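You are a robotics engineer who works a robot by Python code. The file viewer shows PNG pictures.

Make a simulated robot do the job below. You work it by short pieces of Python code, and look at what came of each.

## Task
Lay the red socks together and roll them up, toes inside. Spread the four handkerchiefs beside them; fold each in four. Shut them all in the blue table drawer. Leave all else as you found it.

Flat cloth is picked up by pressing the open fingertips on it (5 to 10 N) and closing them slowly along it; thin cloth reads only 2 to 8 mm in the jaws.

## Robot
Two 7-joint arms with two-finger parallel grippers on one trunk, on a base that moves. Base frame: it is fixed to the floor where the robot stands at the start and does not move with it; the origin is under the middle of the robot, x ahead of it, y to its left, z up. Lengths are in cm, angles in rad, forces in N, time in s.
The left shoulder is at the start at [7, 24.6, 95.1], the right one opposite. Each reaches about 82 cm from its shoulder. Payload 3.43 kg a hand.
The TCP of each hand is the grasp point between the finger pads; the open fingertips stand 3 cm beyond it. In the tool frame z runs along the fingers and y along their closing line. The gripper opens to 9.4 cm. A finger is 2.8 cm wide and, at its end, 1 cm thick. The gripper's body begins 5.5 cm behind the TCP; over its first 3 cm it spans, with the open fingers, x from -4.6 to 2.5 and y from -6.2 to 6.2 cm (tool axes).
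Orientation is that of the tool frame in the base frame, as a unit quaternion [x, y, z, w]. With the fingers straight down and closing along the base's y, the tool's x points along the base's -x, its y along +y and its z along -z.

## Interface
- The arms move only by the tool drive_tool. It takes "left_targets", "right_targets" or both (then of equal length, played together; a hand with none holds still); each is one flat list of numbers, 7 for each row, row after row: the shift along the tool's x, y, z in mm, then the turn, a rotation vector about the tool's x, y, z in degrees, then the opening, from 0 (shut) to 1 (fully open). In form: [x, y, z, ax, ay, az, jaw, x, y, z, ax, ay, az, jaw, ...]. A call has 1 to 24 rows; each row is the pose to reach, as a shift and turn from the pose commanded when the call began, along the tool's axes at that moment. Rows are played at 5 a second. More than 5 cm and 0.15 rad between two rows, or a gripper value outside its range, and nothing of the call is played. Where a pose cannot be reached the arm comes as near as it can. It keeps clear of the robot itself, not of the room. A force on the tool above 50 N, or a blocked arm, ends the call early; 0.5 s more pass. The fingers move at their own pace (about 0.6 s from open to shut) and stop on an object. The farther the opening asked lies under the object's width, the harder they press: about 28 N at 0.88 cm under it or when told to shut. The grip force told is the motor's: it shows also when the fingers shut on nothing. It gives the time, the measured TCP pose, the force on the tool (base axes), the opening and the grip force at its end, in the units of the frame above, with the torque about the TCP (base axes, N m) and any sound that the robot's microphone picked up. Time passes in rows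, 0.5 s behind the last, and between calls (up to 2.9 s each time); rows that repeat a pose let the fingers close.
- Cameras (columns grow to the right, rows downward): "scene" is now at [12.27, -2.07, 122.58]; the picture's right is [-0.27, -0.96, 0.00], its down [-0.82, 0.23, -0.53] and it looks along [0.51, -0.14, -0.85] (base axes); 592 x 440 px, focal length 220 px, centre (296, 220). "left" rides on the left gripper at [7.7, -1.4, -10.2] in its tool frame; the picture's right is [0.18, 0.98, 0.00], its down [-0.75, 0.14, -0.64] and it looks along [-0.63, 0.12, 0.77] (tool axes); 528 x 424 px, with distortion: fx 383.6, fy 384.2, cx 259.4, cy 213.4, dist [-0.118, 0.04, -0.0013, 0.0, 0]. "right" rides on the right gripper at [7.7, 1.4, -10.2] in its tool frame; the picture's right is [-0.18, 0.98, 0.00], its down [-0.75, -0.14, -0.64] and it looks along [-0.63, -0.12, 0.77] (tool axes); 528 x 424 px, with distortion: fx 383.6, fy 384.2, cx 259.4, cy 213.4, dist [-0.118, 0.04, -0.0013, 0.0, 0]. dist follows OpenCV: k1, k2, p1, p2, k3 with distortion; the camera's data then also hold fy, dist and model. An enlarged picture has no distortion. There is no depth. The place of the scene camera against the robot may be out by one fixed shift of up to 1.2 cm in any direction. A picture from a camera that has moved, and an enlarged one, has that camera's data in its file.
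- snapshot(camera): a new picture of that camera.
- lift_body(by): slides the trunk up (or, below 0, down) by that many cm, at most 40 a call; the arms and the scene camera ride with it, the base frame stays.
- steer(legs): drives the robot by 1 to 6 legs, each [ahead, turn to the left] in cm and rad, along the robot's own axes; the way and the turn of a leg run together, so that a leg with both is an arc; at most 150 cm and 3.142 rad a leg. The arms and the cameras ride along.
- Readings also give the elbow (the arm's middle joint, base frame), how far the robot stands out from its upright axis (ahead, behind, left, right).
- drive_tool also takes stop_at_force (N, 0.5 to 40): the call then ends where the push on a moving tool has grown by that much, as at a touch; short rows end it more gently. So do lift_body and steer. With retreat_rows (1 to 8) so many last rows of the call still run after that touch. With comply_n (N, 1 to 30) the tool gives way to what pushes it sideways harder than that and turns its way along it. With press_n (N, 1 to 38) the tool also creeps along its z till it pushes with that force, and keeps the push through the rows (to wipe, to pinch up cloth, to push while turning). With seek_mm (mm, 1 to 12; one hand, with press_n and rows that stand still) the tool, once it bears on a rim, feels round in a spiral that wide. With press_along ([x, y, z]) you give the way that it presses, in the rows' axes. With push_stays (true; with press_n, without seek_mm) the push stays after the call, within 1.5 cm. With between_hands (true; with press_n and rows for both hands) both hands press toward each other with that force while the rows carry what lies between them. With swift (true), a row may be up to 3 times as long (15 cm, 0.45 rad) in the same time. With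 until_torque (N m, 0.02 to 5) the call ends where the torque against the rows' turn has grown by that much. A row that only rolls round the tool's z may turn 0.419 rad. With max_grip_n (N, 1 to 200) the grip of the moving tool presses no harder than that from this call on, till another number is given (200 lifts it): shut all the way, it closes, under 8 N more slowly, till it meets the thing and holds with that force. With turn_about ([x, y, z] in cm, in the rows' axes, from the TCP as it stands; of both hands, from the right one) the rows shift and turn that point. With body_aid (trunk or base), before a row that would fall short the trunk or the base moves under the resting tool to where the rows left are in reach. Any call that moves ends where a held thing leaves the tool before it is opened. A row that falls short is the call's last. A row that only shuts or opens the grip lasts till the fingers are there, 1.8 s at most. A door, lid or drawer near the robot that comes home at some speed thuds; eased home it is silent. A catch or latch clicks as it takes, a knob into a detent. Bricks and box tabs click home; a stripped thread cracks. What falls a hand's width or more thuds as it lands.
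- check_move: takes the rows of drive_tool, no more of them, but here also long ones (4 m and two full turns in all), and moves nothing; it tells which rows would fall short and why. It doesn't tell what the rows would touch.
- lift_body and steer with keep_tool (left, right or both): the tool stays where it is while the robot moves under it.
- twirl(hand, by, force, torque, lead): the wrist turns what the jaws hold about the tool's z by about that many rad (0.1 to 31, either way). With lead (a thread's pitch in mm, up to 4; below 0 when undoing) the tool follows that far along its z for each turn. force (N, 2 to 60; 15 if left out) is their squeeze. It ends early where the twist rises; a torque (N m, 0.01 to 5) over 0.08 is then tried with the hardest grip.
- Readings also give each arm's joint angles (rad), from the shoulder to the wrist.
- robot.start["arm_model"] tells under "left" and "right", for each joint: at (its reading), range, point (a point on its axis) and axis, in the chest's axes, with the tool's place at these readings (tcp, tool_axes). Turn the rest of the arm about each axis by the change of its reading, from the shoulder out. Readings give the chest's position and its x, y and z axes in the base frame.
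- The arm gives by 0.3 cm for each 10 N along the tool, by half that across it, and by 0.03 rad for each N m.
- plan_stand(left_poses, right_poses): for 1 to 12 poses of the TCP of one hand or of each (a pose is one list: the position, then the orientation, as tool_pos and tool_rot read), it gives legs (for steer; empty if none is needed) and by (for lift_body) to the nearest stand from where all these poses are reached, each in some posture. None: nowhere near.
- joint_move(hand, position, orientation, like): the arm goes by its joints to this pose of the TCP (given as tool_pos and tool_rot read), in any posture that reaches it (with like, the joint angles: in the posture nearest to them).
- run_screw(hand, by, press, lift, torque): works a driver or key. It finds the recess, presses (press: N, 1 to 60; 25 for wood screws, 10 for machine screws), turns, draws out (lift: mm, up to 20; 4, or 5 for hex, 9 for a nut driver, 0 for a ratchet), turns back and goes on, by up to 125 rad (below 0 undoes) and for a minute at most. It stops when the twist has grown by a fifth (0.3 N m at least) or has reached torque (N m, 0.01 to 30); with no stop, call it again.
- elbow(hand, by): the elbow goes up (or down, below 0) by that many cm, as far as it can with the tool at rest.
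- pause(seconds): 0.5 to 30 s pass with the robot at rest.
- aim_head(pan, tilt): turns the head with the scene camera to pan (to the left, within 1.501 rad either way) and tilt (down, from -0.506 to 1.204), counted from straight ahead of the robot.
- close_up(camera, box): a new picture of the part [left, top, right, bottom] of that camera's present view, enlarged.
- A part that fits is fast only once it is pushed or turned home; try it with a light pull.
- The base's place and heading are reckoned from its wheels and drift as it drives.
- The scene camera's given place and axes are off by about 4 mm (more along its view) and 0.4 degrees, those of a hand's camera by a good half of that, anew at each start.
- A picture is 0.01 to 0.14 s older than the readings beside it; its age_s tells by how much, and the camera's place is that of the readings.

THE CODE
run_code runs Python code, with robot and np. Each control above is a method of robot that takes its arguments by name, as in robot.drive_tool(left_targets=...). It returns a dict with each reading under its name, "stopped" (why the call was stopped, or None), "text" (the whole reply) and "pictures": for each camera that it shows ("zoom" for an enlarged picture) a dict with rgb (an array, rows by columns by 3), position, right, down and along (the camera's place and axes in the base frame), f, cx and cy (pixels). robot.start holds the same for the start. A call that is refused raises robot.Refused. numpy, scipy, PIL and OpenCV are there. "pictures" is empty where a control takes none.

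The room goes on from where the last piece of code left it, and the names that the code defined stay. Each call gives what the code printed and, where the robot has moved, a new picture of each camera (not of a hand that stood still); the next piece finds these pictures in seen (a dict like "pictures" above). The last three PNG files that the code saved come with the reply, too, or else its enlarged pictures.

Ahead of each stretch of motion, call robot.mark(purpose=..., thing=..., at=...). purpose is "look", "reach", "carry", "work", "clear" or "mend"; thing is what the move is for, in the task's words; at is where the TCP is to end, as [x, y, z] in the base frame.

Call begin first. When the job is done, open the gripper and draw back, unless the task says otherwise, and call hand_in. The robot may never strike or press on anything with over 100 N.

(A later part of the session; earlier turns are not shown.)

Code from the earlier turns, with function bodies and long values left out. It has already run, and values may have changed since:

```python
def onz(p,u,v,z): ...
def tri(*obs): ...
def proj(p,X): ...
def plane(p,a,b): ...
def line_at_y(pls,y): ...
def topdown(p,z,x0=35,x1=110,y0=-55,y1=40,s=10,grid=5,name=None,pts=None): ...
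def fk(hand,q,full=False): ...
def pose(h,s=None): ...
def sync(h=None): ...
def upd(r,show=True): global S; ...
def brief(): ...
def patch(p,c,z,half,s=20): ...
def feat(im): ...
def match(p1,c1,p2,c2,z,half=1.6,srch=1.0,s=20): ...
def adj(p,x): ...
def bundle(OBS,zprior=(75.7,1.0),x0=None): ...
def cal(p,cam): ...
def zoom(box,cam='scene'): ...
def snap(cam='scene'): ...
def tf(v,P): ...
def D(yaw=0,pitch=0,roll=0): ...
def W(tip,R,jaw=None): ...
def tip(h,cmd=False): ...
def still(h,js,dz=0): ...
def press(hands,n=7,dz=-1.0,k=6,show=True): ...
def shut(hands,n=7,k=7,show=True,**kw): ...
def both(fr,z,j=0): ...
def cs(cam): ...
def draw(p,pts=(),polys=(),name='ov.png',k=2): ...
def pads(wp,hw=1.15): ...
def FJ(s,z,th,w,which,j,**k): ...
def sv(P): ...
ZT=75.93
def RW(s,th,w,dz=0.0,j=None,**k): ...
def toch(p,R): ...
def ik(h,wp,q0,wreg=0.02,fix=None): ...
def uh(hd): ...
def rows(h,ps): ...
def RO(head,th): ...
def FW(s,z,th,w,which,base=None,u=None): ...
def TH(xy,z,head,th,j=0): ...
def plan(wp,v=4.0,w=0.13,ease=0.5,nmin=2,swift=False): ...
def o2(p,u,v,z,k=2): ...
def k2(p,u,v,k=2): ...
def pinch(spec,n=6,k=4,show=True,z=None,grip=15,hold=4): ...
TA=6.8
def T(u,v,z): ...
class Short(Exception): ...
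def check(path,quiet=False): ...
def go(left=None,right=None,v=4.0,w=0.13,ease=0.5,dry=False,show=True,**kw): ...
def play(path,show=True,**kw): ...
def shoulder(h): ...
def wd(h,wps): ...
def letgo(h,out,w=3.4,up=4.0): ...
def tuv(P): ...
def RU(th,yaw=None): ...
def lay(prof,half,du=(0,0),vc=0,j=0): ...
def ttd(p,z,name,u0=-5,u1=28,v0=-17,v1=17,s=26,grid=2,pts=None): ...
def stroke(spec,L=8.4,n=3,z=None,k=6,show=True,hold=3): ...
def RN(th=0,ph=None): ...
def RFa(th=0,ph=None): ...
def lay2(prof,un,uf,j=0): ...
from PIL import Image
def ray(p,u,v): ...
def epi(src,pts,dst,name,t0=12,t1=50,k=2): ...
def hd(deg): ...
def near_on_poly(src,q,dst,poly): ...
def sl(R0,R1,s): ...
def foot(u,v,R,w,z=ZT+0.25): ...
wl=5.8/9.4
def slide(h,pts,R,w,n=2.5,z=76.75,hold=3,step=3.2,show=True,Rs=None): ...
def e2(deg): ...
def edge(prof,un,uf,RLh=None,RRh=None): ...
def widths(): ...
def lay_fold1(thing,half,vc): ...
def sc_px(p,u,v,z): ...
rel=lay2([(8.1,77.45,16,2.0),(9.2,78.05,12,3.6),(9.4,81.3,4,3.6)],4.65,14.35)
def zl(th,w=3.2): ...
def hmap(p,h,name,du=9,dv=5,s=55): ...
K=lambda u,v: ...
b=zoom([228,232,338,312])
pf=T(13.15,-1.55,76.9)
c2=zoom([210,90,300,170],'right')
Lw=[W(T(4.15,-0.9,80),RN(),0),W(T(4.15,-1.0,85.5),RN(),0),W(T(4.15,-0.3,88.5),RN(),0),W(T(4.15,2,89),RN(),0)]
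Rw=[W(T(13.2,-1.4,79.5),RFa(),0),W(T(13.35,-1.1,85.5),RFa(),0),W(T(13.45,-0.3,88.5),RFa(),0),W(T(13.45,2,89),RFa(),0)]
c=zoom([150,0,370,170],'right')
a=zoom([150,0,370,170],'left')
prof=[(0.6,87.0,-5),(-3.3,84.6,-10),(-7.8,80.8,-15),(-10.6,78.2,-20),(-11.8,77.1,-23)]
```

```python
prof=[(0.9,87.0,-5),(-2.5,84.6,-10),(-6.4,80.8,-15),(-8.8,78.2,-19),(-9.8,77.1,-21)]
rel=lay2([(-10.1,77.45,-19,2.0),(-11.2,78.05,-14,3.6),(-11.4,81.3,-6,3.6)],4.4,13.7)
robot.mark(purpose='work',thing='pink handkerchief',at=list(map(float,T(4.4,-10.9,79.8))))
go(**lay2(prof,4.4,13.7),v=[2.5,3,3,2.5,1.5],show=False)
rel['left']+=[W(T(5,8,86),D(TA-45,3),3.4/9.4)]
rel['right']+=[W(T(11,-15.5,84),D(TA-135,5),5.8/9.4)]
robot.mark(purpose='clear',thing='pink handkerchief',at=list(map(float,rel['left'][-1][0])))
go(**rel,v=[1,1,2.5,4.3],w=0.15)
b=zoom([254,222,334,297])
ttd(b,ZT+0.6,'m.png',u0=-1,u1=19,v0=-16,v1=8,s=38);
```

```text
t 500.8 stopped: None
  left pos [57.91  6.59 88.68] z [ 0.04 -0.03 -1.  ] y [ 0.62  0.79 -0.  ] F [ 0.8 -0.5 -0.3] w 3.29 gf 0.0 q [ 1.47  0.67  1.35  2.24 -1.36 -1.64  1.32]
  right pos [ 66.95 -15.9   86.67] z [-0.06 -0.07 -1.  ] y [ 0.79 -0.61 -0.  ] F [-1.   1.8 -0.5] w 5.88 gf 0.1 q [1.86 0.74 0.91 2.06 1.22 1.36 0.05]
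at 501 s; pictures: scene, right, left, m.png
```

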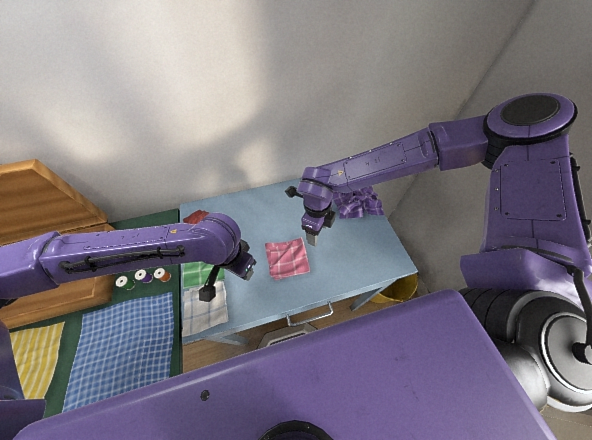

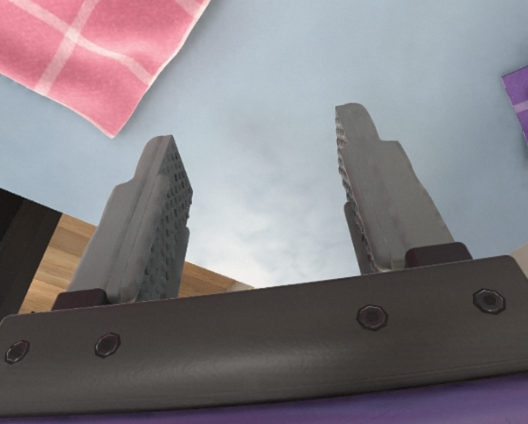

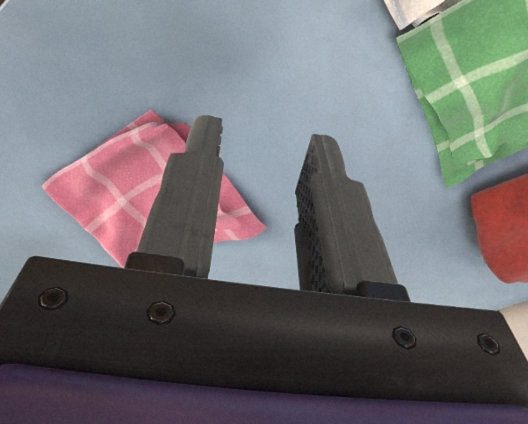

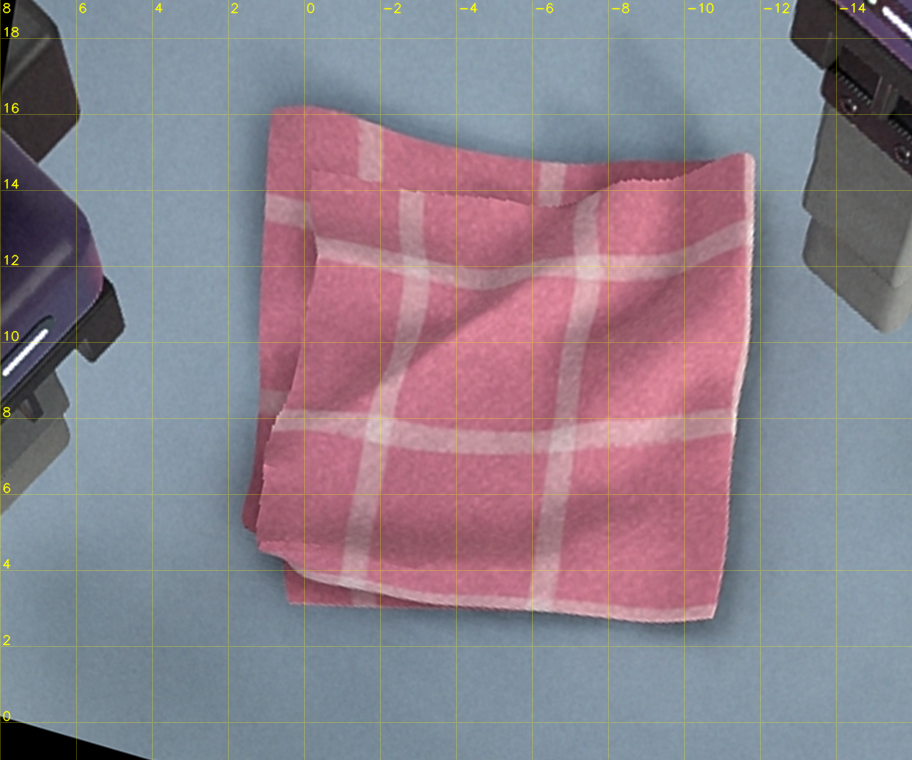

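```python
brief()
```

```text
t 500.8 stopped: None
  left pos [57.91  6.59 88.68] z [ 0.04 -0.03 -1.  ] y [ 0.62  0.79 -0.  ] F [ 0.8 -0.5 -0.3] w 3.29 gf 0.0 q [ 1.47  0.67  1.35  2.24 -1.36 -1.64  1.32]
  right pos [ 66.95 -15.9   86.67] z [-0.06 -0.07 -1.  ] y [ 0.79 -0.61 -0.  ] F [-1.   1.8 -0.5] w 5.88 gf 0.1 q [1.86 0.74 0.91 2.06 1.22 1.36 0.05]
at 501 s; pictures: none, as the robot has not moved
```

```python
p=snap('scene')
Image.fromarray(p['rgb']).resize((1184,880),Image.LANCZOS).save('a.png')
z1=zoom([200,150,420,320]); 
ttd(z1,ZT+0.3,'b.png',u0=-8,u1=42,v0=-48,v1=30,s=14,grid=4)
pr=snap('right'); Image.fromarray(pr['rgb']).resize((1056,848),Image.LANCZOS).save('c.png')
```

```text
at 501 s; pictures: a.png, b.png, c.png
```

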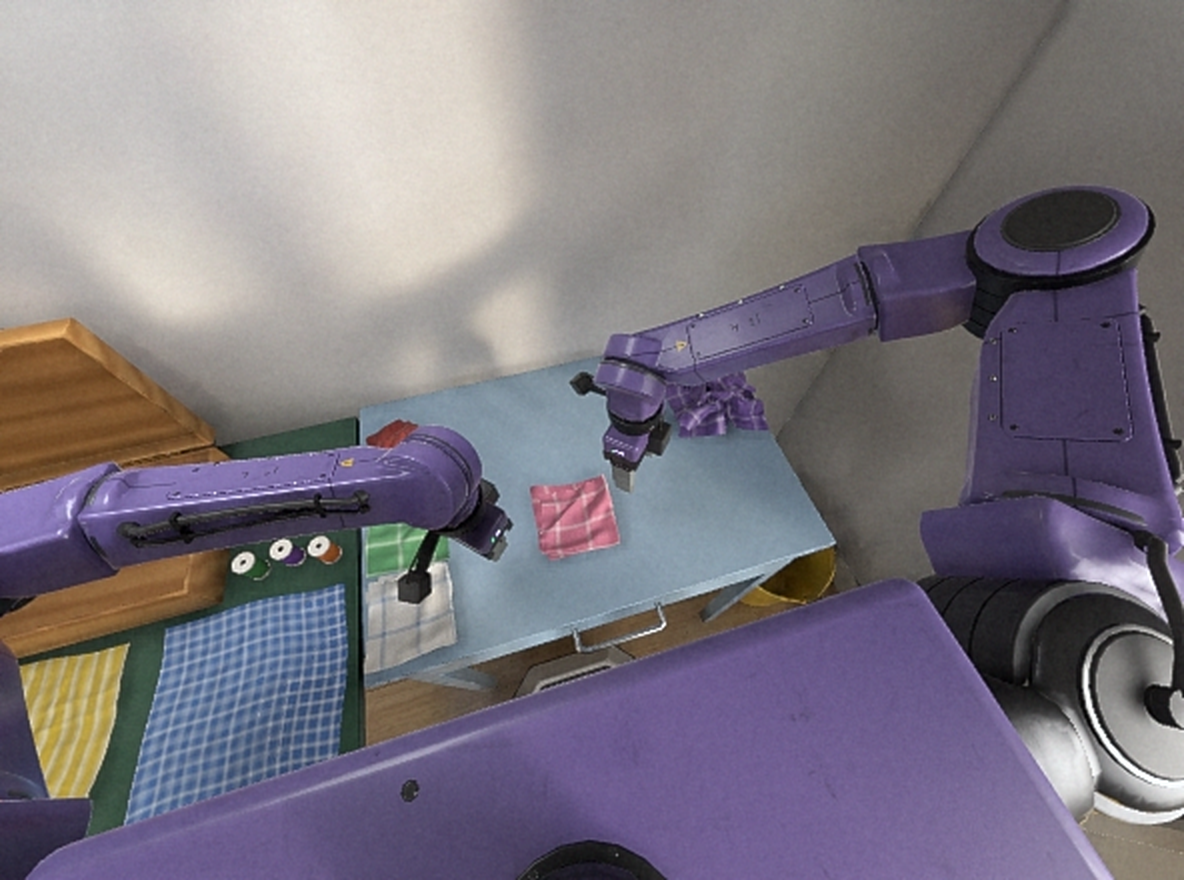

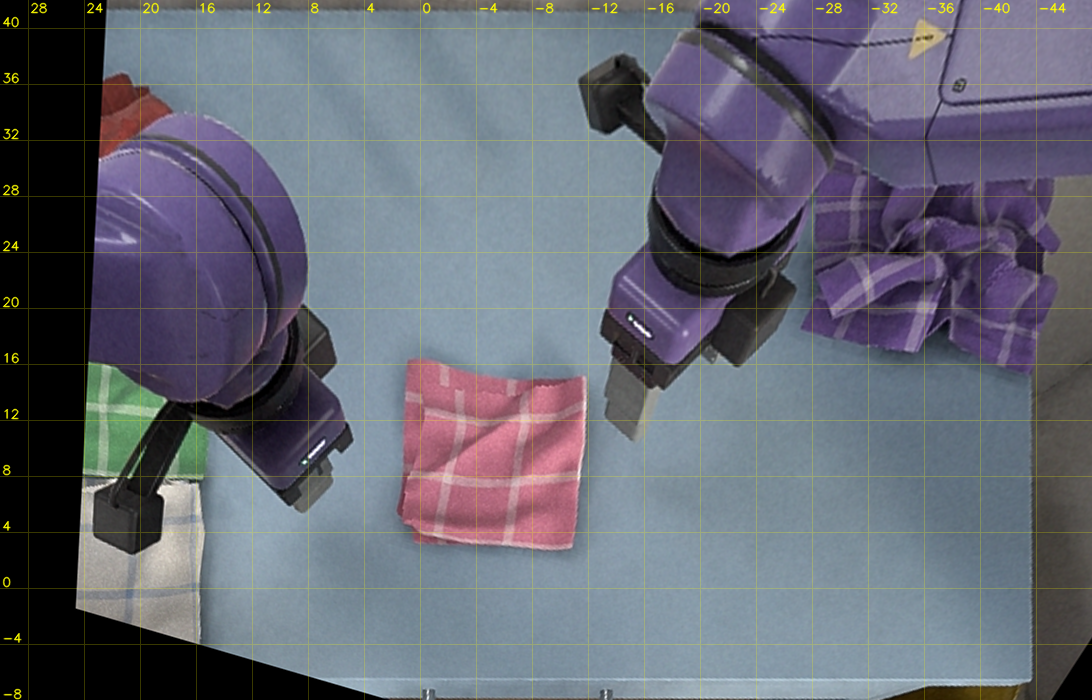

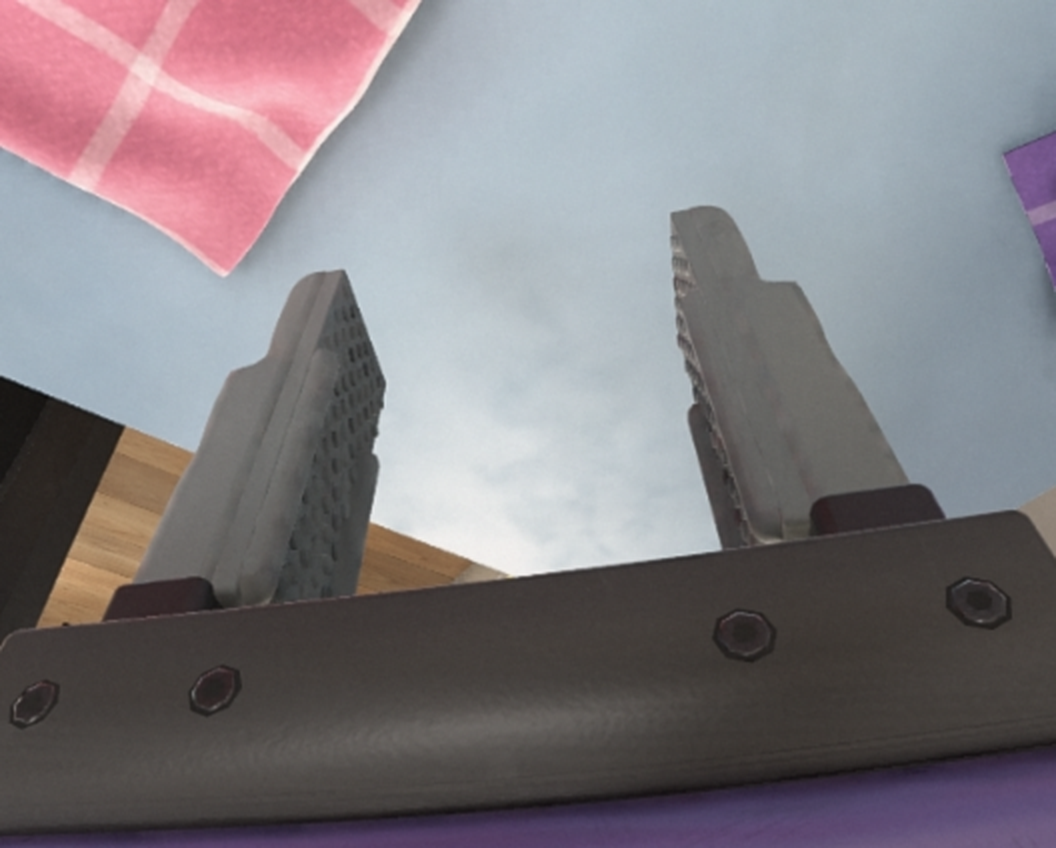

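```python
robot.mark(purpose='reach',thing='pink handkerchief',at=list(map(float,T(9.0,-9.2,80.3))))
go(right=[W(T(9.4,-10.5,80.5),D(TA-98),wl),W(T(9.0,-9.2,77.3),RU(0),wl)],v=[3.5,2],show=False)
robot.mark(purpose='carry',thing='pink handkerchief',at=list(map(float,T(1.6,-30.5,79.8))))
slide('right',[(9.0,-9.2),(5.5,-19),(1.6,-30.5)],RU(0),wl)
z1=zoom([260,150,420,320]); 
ttd(z1,ZT+0.3,'b.png',u0=-8,u1=42,v0=-48,v1=10,s=16,grid=4)
```

```text
t 506.0 stopped: None
  left pos [57.88  6.61 88.67] z [ 0.04 -0.03 -1.  ] y [ 0.62  0.79 -0.  ] F [ 0.7 -0.3 -0.1] w 3.29 gf 0.2 q [ 1.47  0.66  1.35  2.24 -1.36 -1.64  1.32]
  right pos [ 59.14 -32.07  79.2 ] z [-0. -0. -1.] y [ 0.99  0.12 -0.  ] F [-0.5  2.7  2.5] w 5.77 gf 0.1 q [ 2.25  1.3   0.15  2.3   0.85  1.06 -0.84]
at 506 s; pictures: scene, right, b.png
```

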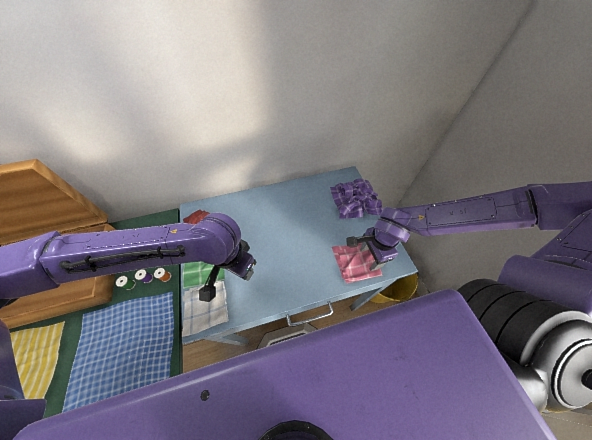

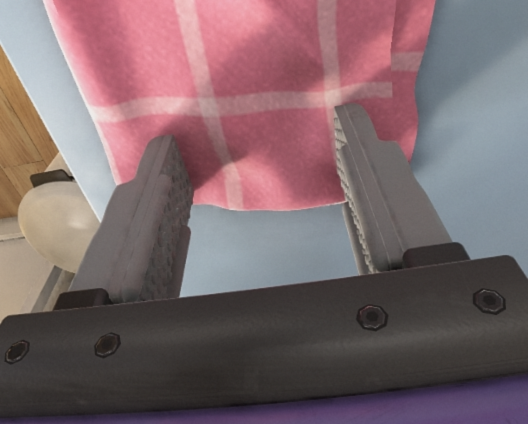

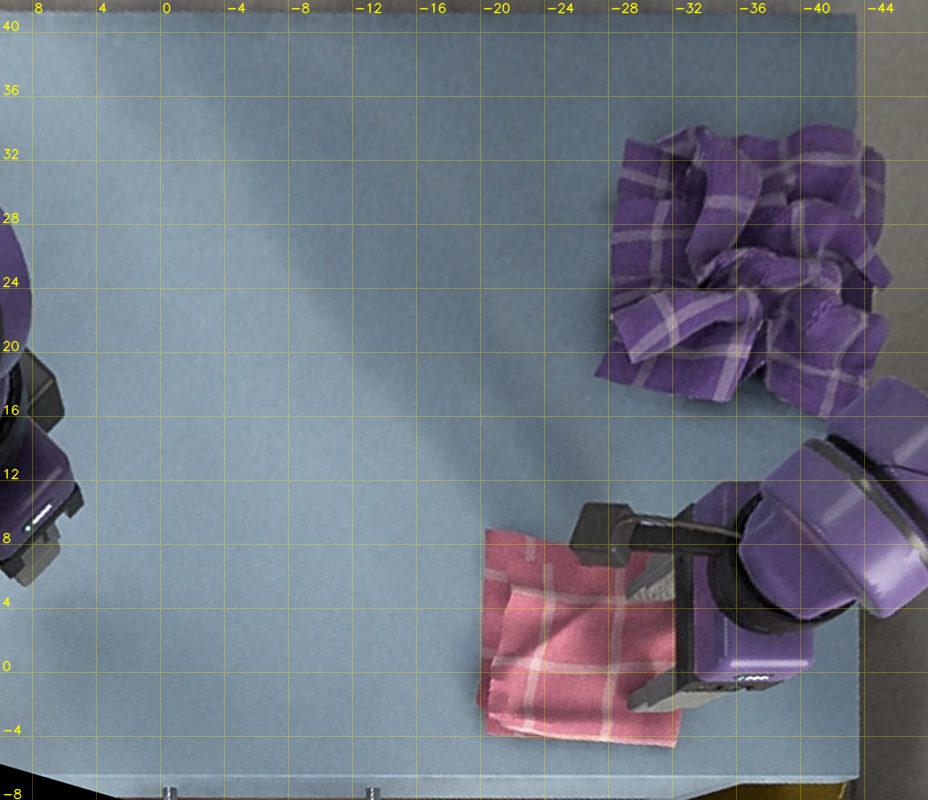

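```python
zp=zoom([322,170,394,226]); Image.fromarray(zp['rgb']).resize((zp['rgb'].shape[1]*2,zp['rgb'].shape[0]*2),Image.LANCZOS).save('a.png')
ttd(zp,ZT+0.3,'b.png',u0=13,u1=38,v0=-48,v1=-23,s=36,grid=2)
print(zp['rgb'].shape)
```

```text
(440, 592, 3)
at 506 s; pictures: a.png, b.png
```

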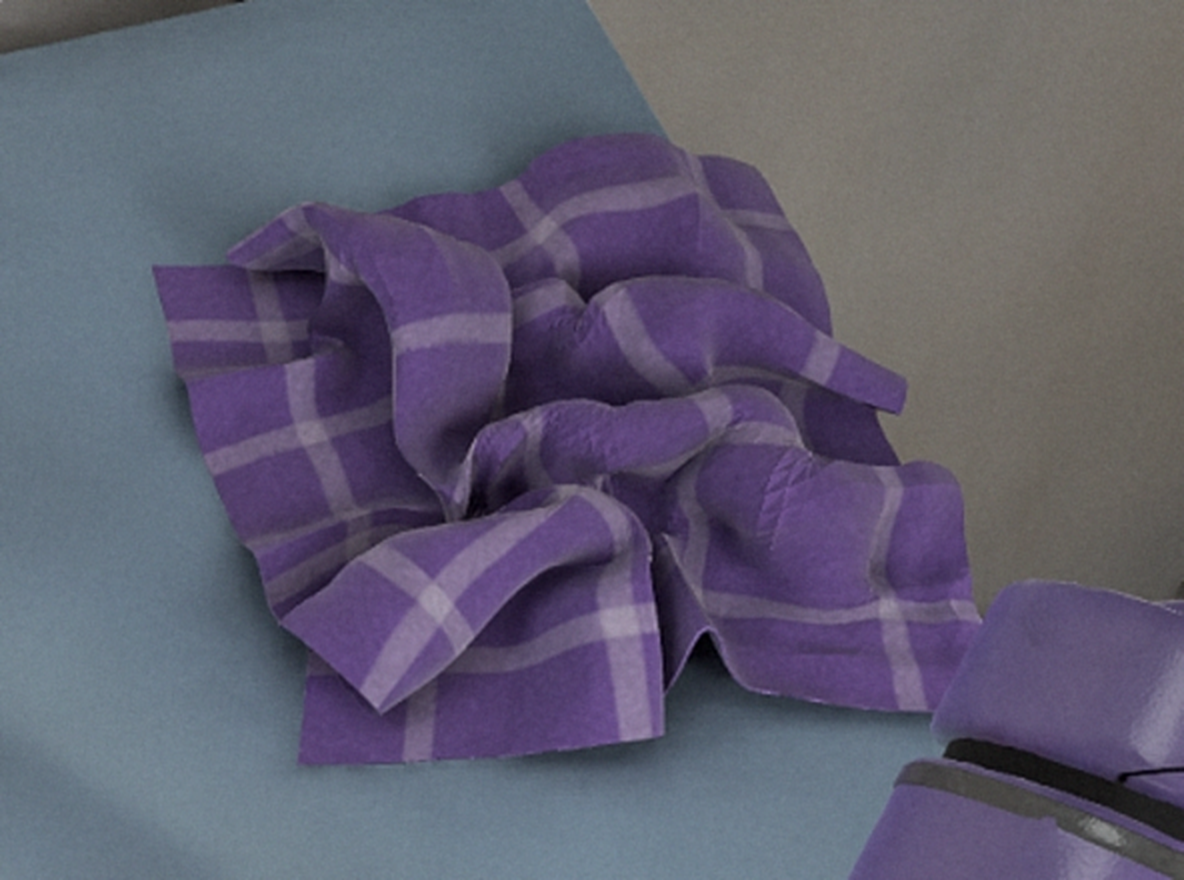

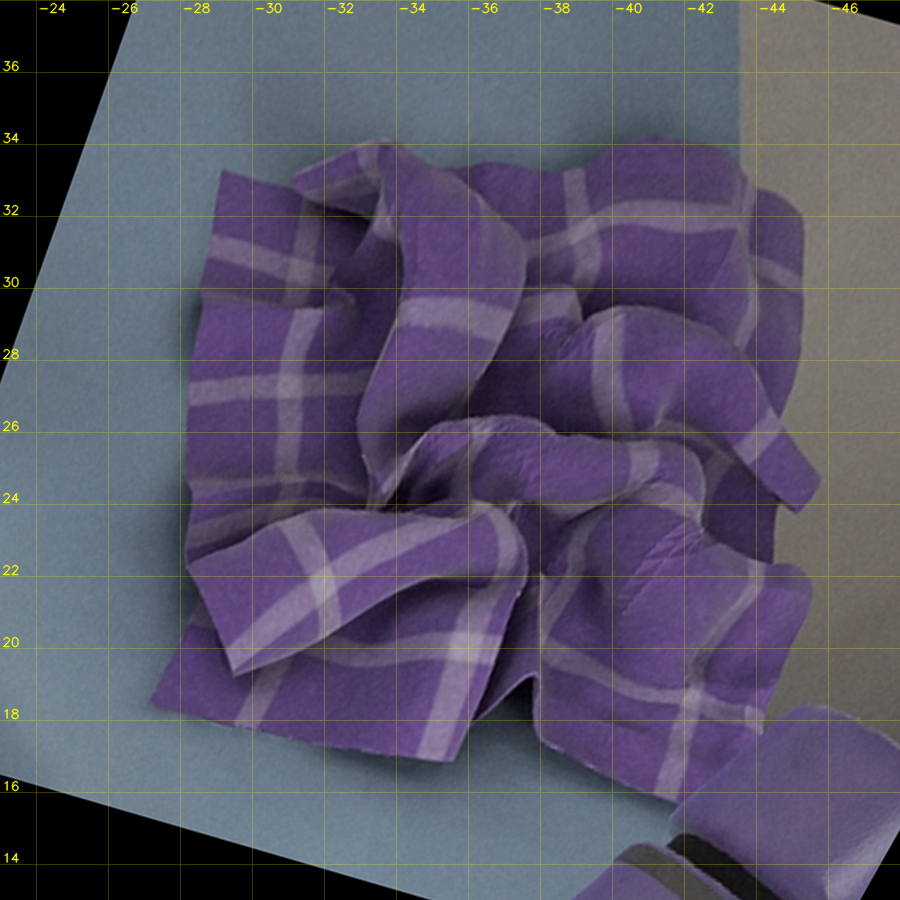

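```python
robot.mark(purpose='reach',thing='purple handkerchief',at=list(map(float,T(30.5,-29.3,85.5))))
go(right=[W(T(1.8,-30.5,79.5),RU(0),wl),W(T(8,-30,84),RU(0),4.5/9.4),W(T(24,-29,85),RU(0),3.3/9.4),W(T(30,-28.5,83),RU(0),3.3/9.4)],v=[2,4,4,3])
pr=snap('right'); Image.fromarray(pr['rgb']).resize((1056,848),Image.LANCZOS).save('a.png')
ttd(pr,ZT+0.3,'b.png',u0=15,u1=38,v0=-42,v1=-22,s=40,grid=2)
```

```text
t 508.8 stopped: None
  left pos [57.89  6.57 88.68] z [ 0.04 -0.03 -1.  ] y [0.62 0.79 0.  ] F [1.  0.  0.4] w 3.29 gf 0.1 q [ 1.47  0.66  1.35  2.24 -1.36 -1.64  1.32]
  right pos [ 87.18 -26.79  85.84] z [-0.   -0.01 -1.  ] y [ 0.99  0.12 -0.  ] F [-0.7  1.3 -0.8] w 3.26 gf 0.1 q [ 1.82  0.62  0.75  1.27  1.68  1.21 -1.47]
at 509 s; pictures: scene, right, a.png, b.png
```

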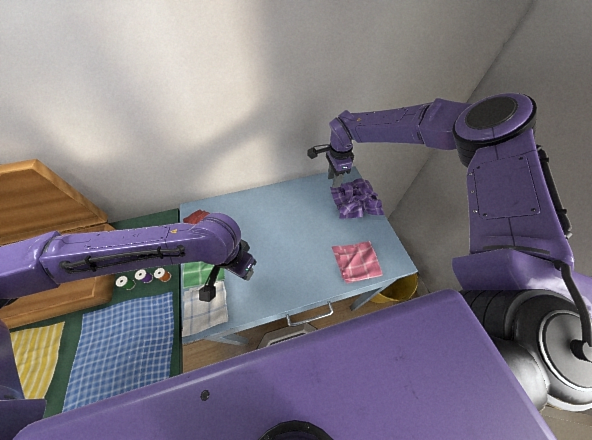

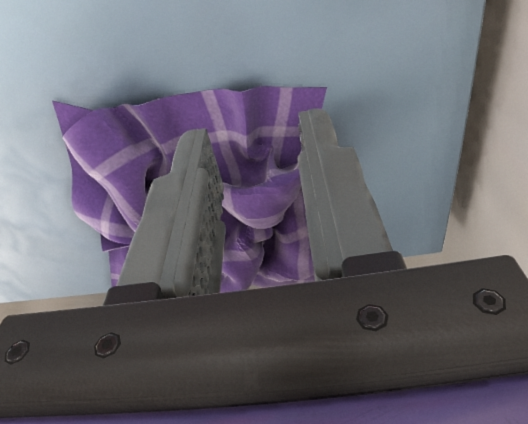

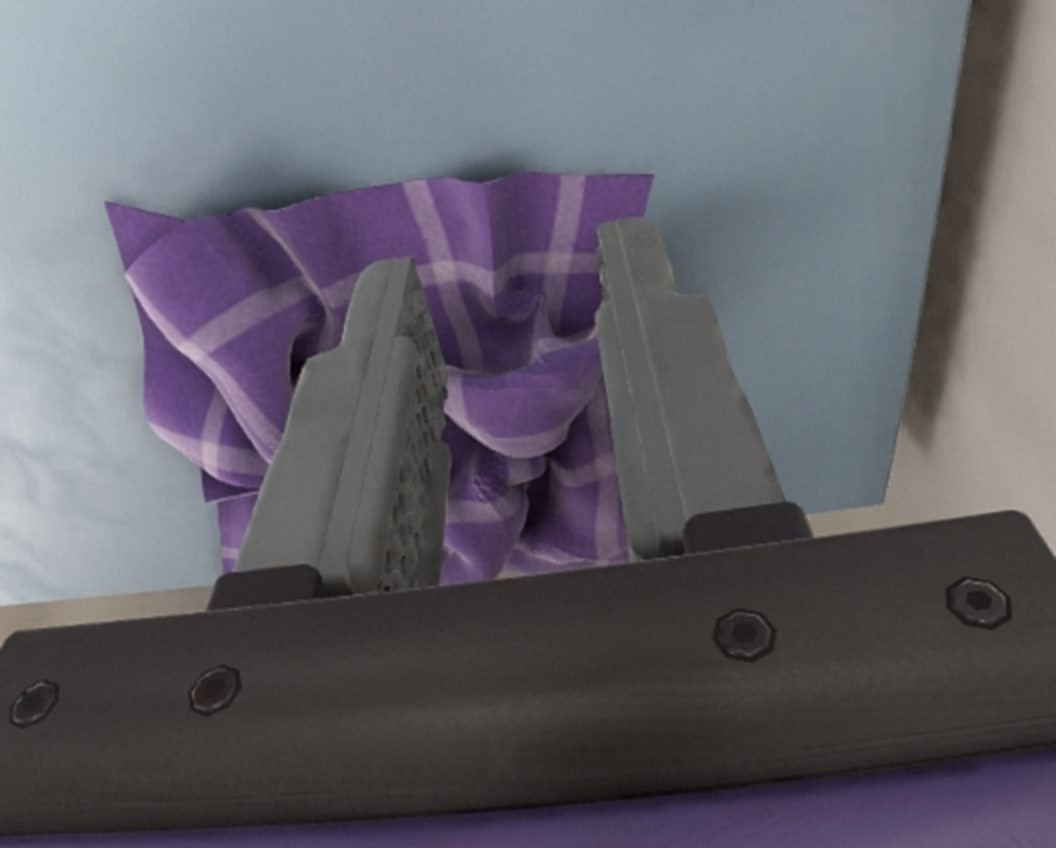

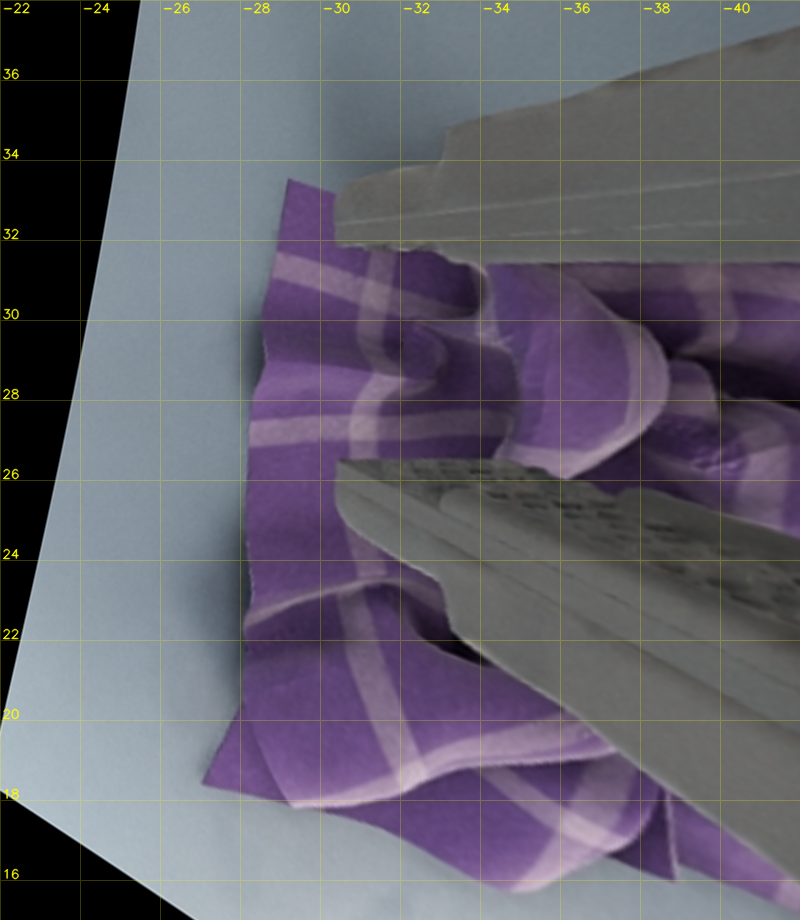

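```python
Rp=RU(0,TA-99)
go(right=[W(T(30.6,-28.5,79.5),Rp,3.5/9.4),W(T(30.7,-29.3,77.3),Rp,3.5/9.4)],v=[3,1.5])
pr=snap('right'); draw(pr,polys=foot(30.7,-29.7,Rp,3.5),name='a.png')
zp=zoom([322,170,370,206]); draw(zp,polys=foot(30.7,-29.7,Rp,3.5),name='b.png')
```

```text
t 510.2 stopped: None
  left pos [57.92  6.58 88.67] z [ 0.04 -0.03 -1.  ] y [ 0.62  0.79 -0.  ] F [ 1.3  0.  -0.1] w 3.29 gf 0.1 q [ 1.47  0.66  1.35  2.24 -1.36 -1.64  1.32]
  right pos [ 87.96 -27.63  80.09] z [-0.  0. -1.] y [ 1.   -0.04 -0.  ] F [-0.5  0.9 -1. ] w 3.55 gf 0.1 q [ 1.66  0.57  0.78  1.11  1.72  1.13 -1.36]
at 510 s; pictures: scene, right, a.png, b.png
```

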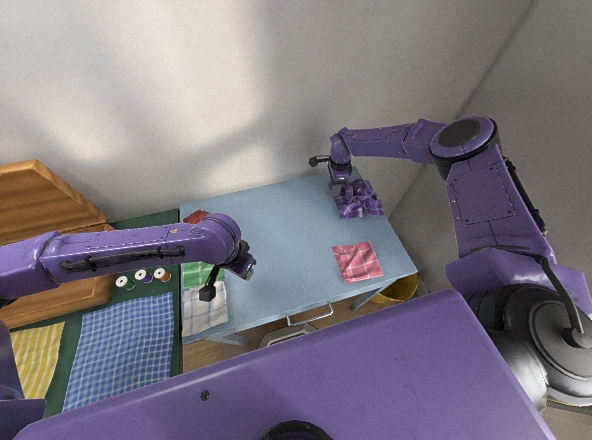

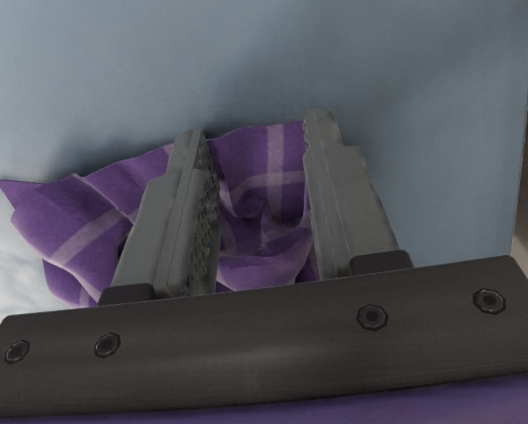

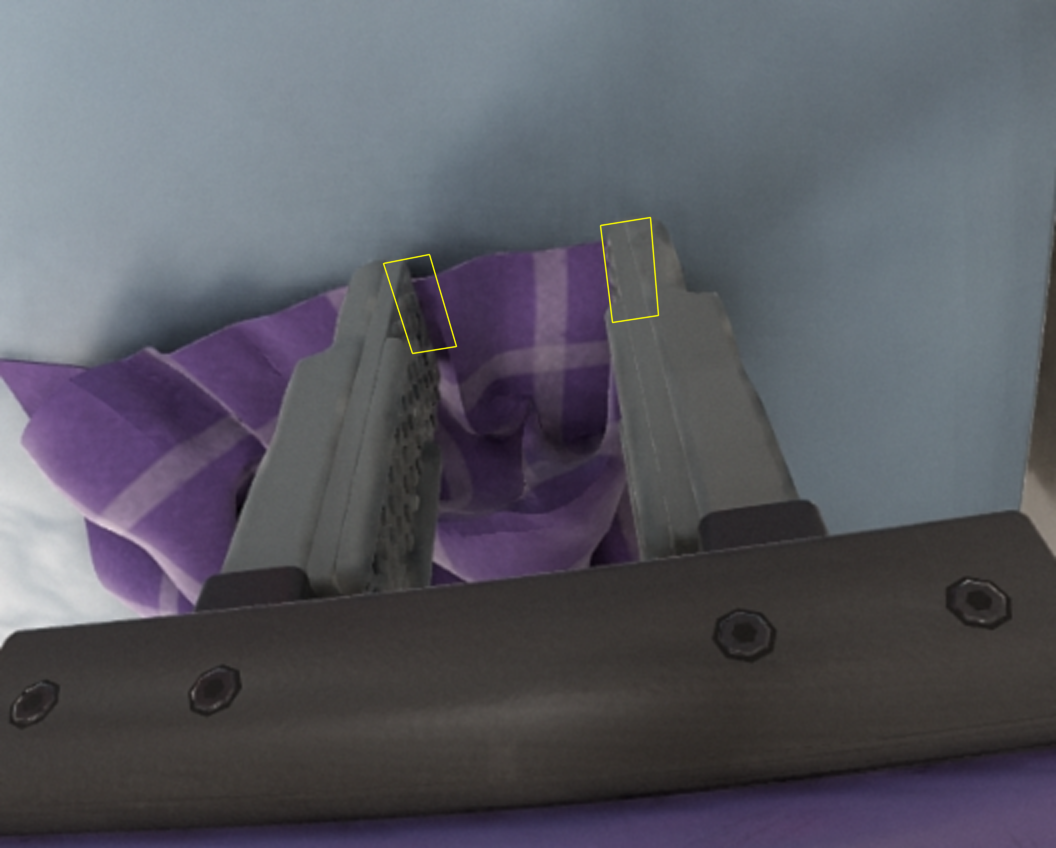

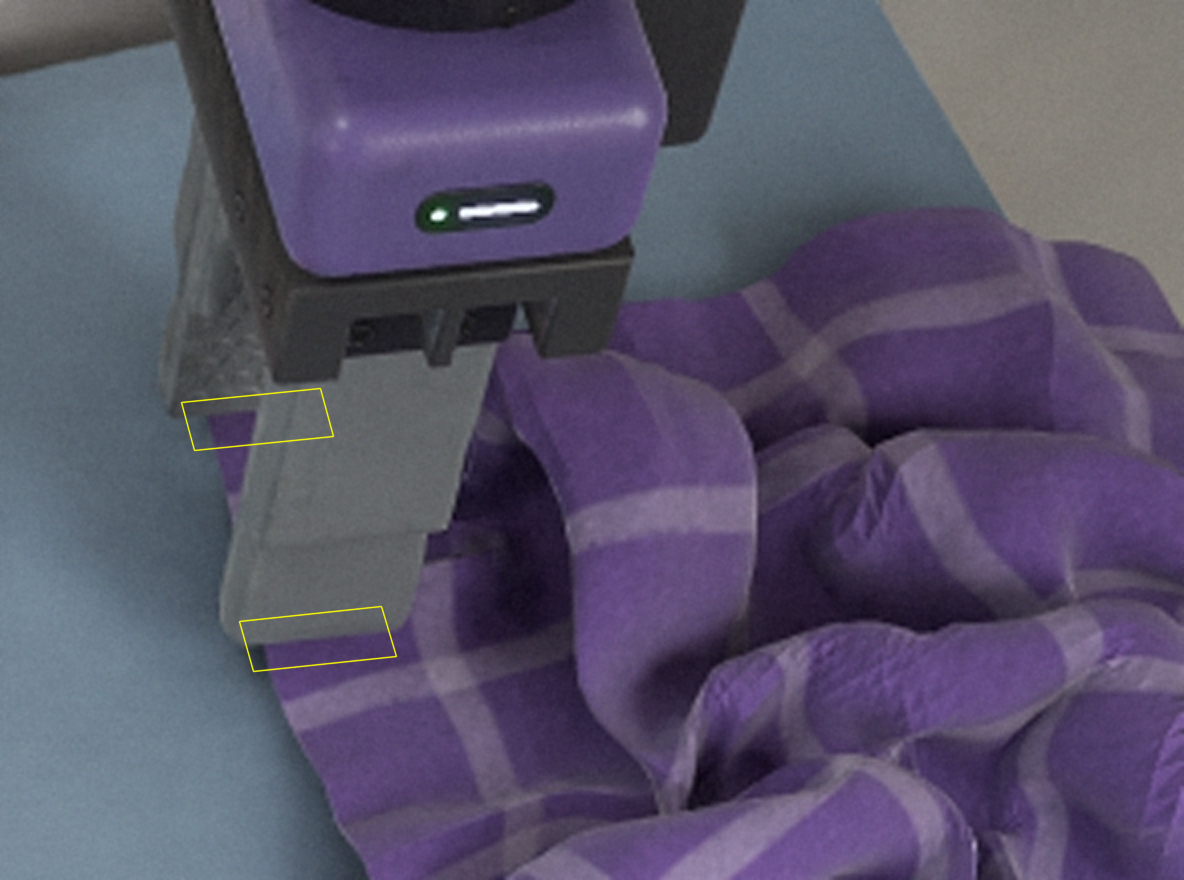

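```python
robot.mark(purpose='reach',thing='purple handkerchief',at=list(map(float,T(30.7,-29.8,79))))
pinch({'right':(T(30.7,-29.8,0),Rp,3.5,(0,0))},n=8,k=5,z=ZT+0.5)
print(widths())
pr=snap('right'); draw(pr,name='a.png')
```

```text
t 513.6 stopped: None
  left pos [57.8   6.62 88.71] z [ 0.04 -0.03 -1.  ] y [0.62 0.79 0.  ] F [ 0.8 -0.7  0.3] w 3.29 gf 0.0 q [ 1.47  0.66  1.35  2.24 -1.36 -1.64  1.32]
  right pos [ 88.03 -28.08  79.03] z [-0.   -0.01 -1.  ] y [ 1.   -0.05 -0.  ] F [-1.9  1.9  7.1] w 0.22 gf 13.7 q [ 1.62  0.56  0.79  1.07  1.73  1.12 -1.37]
(3.29, 0.22)
at 514 s; pictures: scene, right, a.png
```

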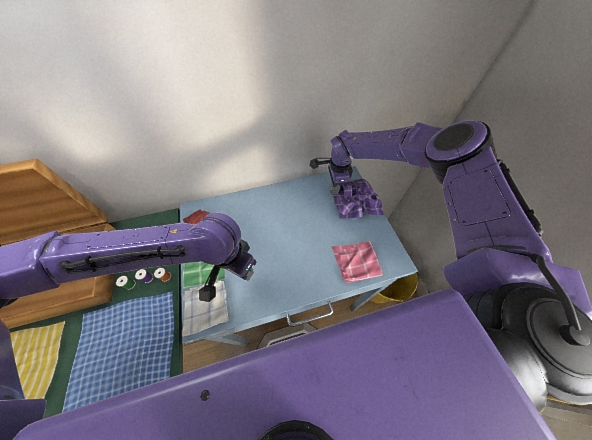

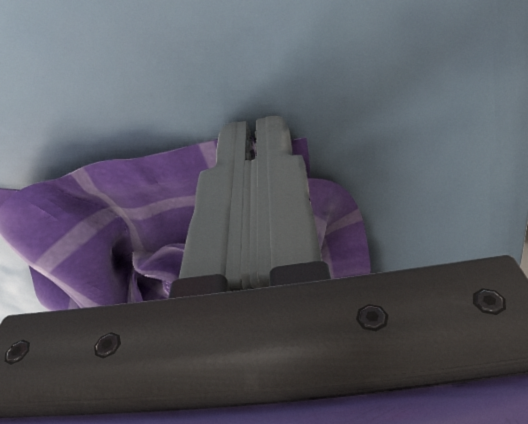

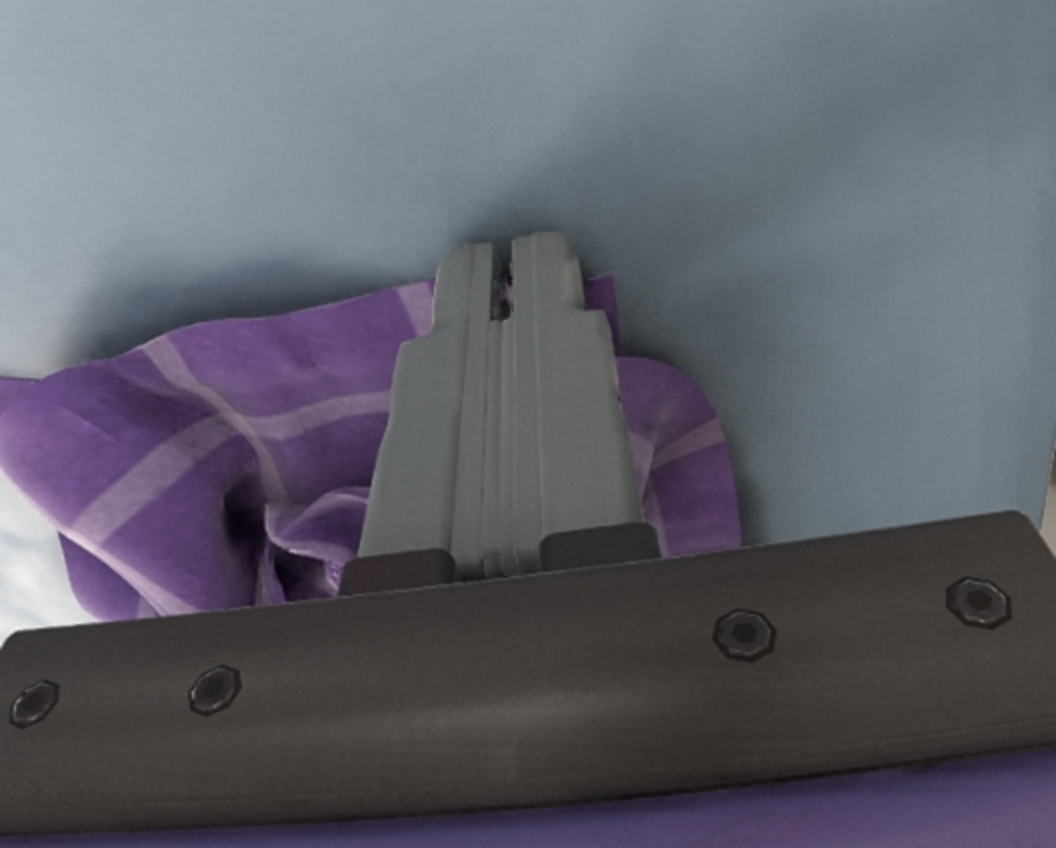

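```python
robot.mark(purpose='work',thing='purple handkerchief',at=list(map(float,T(32,-8,82))))
go(right=[W(T(31.2,-28.8,78.2),Rp,0),W(T(32.5,-23,79.3),RU(0,TA-92),0),W(T(32.5,-15,79.3),RU(0,TA-82),0),W(T(32,-8,79),RU(0,TA-72),0)],v=[2,3,3,3])
zp=zoom([270,160,400,250]); draw(zp,name='a.png')
ttd(zp,ZT+0.3,'b.png',u0=8,u1=42,v0=-46,v1=0,s=22,grid=2)
```

```text
t 516.1 stopped: None
  left pos [57.9   6.59 88.68] z [ 0.04 -0.03 -1.  ] y [ 0.62  0.79 -0.  ] F [0.5 0.  0.2] w 3.29 gf 0.1 q [ 1.47  0.66  1.35  2.24 -1.35 -1.64  1.33]
  right pos [86.57 -6.13 81.54] z [ 0. -0. -1.] y [0.91 0.42 0.  ] F [-0.2  0.2 -0.8] w 0.22 gf 14.1 q [ 1.59  0.13  0.9   0.94  1.68  1.25 -1.55]
at 516 s; pictures: scene, right, a.png, b.png
```

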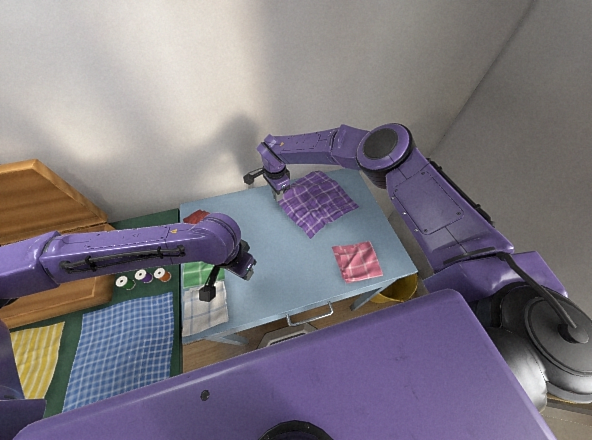

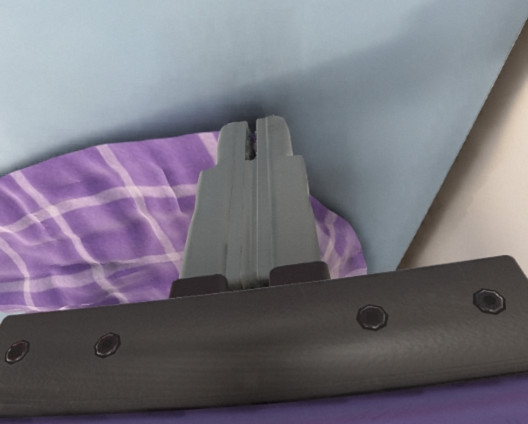

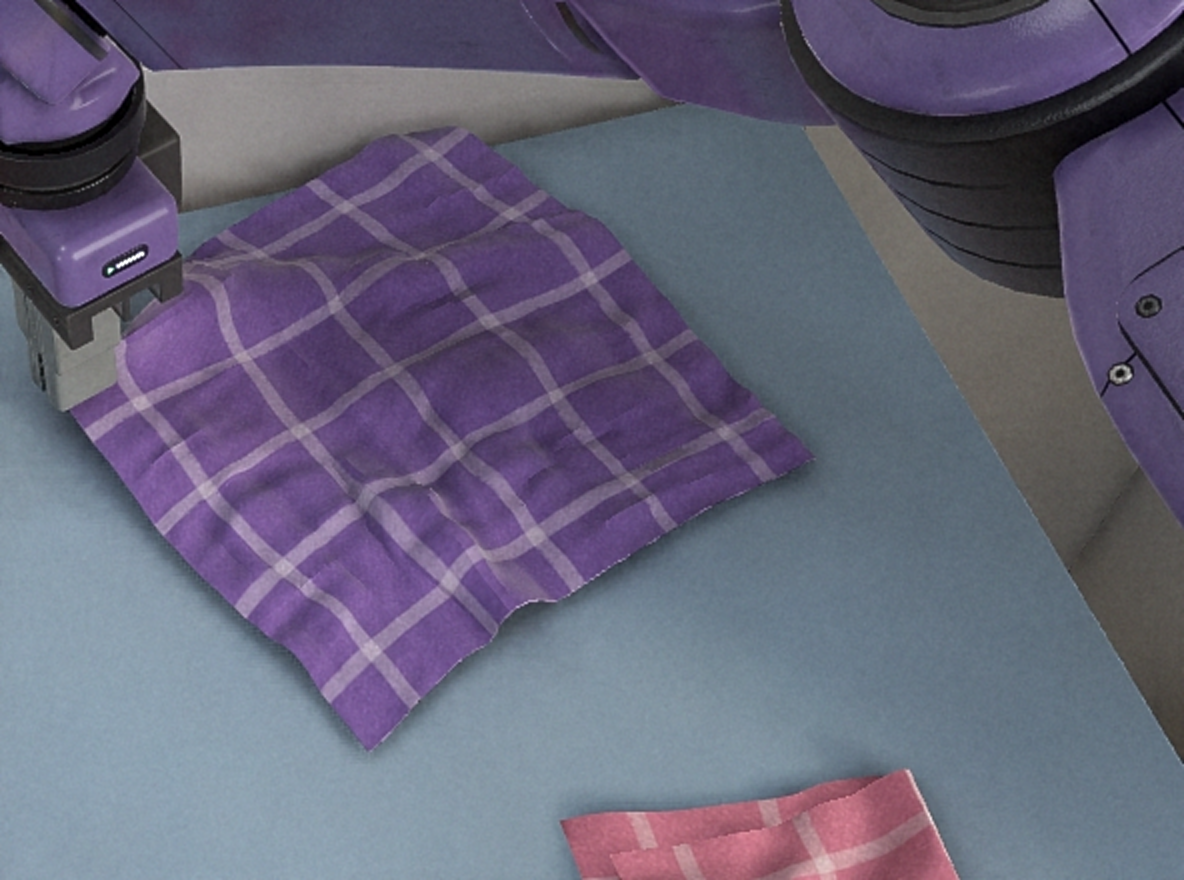

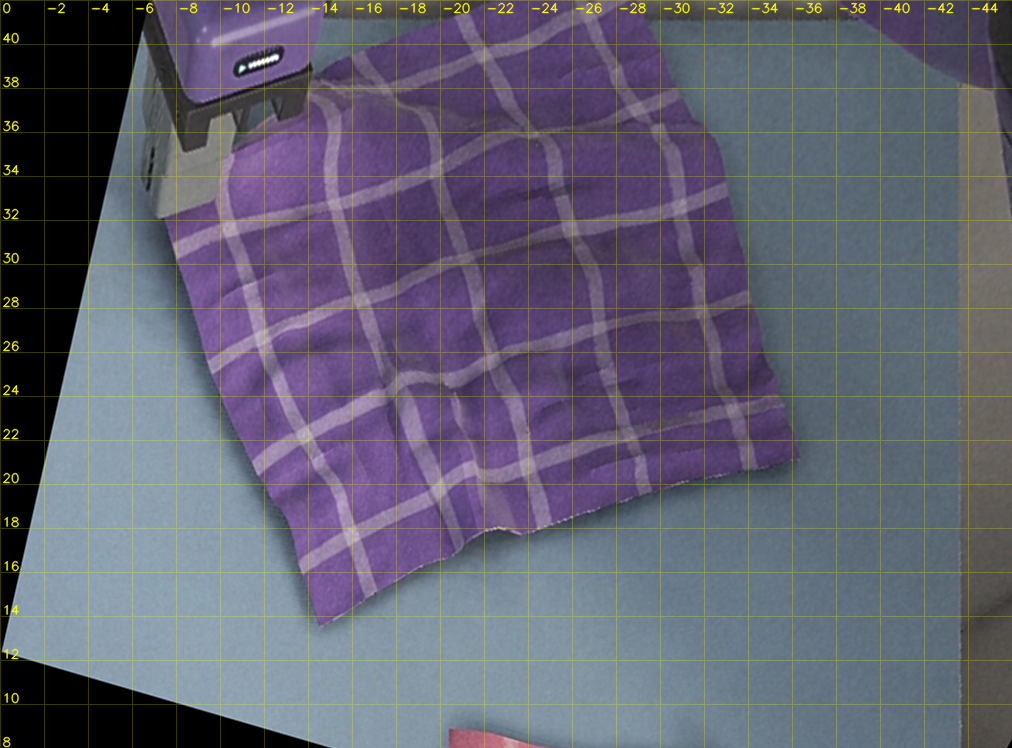

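```python
RLp=RU(0,TA-68)
wp=[W(T(11,-5,83),D(TA-58,2),3.4/9.4),W(T(15.8,-13.2,79.5),RLp,3.4/9.4),W(T(16.5,-14.5,77.4),RLp,3.4/9.4)]
print(wd('left',wp))
r=go(left=wp,v=[4,3.5,1.5],dry=True)
r=go(left=wp+[W(T(16.5,-14.5,75.8),RLp,3.4/9.4)],v=[4,3.5,1.5,1],dry=True)
```

```text
[46.21 56.72 58.68]
10 rows: every row is in reach
11 rows: every row is in reach
at 516 s; pictures: scene
```

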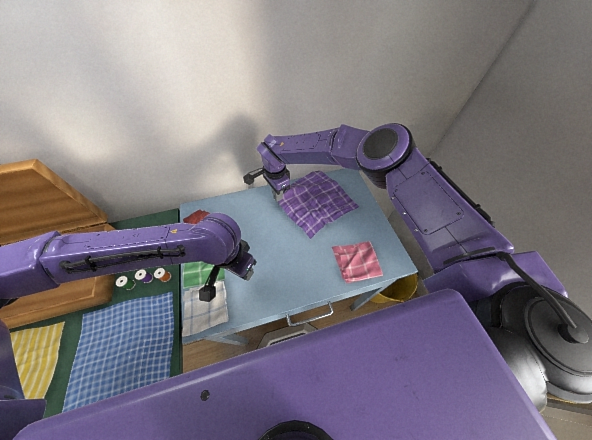

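```python
robot.mark(purpose='reach',thing='purple handkerchief',at=list(map(float,wp[-1][0])))
go(left=wp,v=[4,3.5,1.5])
pl=snap('left'); draw(pl,polys=foot(16.6,-14.6,RLp,3.4),name='a.png')
hmap(pl,'left','b.png',du=6,dv=5)
```

```text
t 518.6 stopped: None
  left pos [ 72.15 -14.45  80.03] z [-0.  0. -1.] y [ 0.88  0.48 -0.  ] F [1.2 0.6 0.5] w 3.29 gf 0.1 q [ 1.23 -0.29  1.43  0.89 -1.33 -1.6   0.53]
  right pos [86.58 -6.17 81.54] z [ 0.  0. -1.] y [0.91 0.42 0.  ] F [-0.4  1.  -1. ] w 0.22 gf 14.3 q [ 1.59  0.13  0.9   0.94  1.68  1.25 -1.55]
at 519 s; pictures: scene, left, a.png, b.png
```

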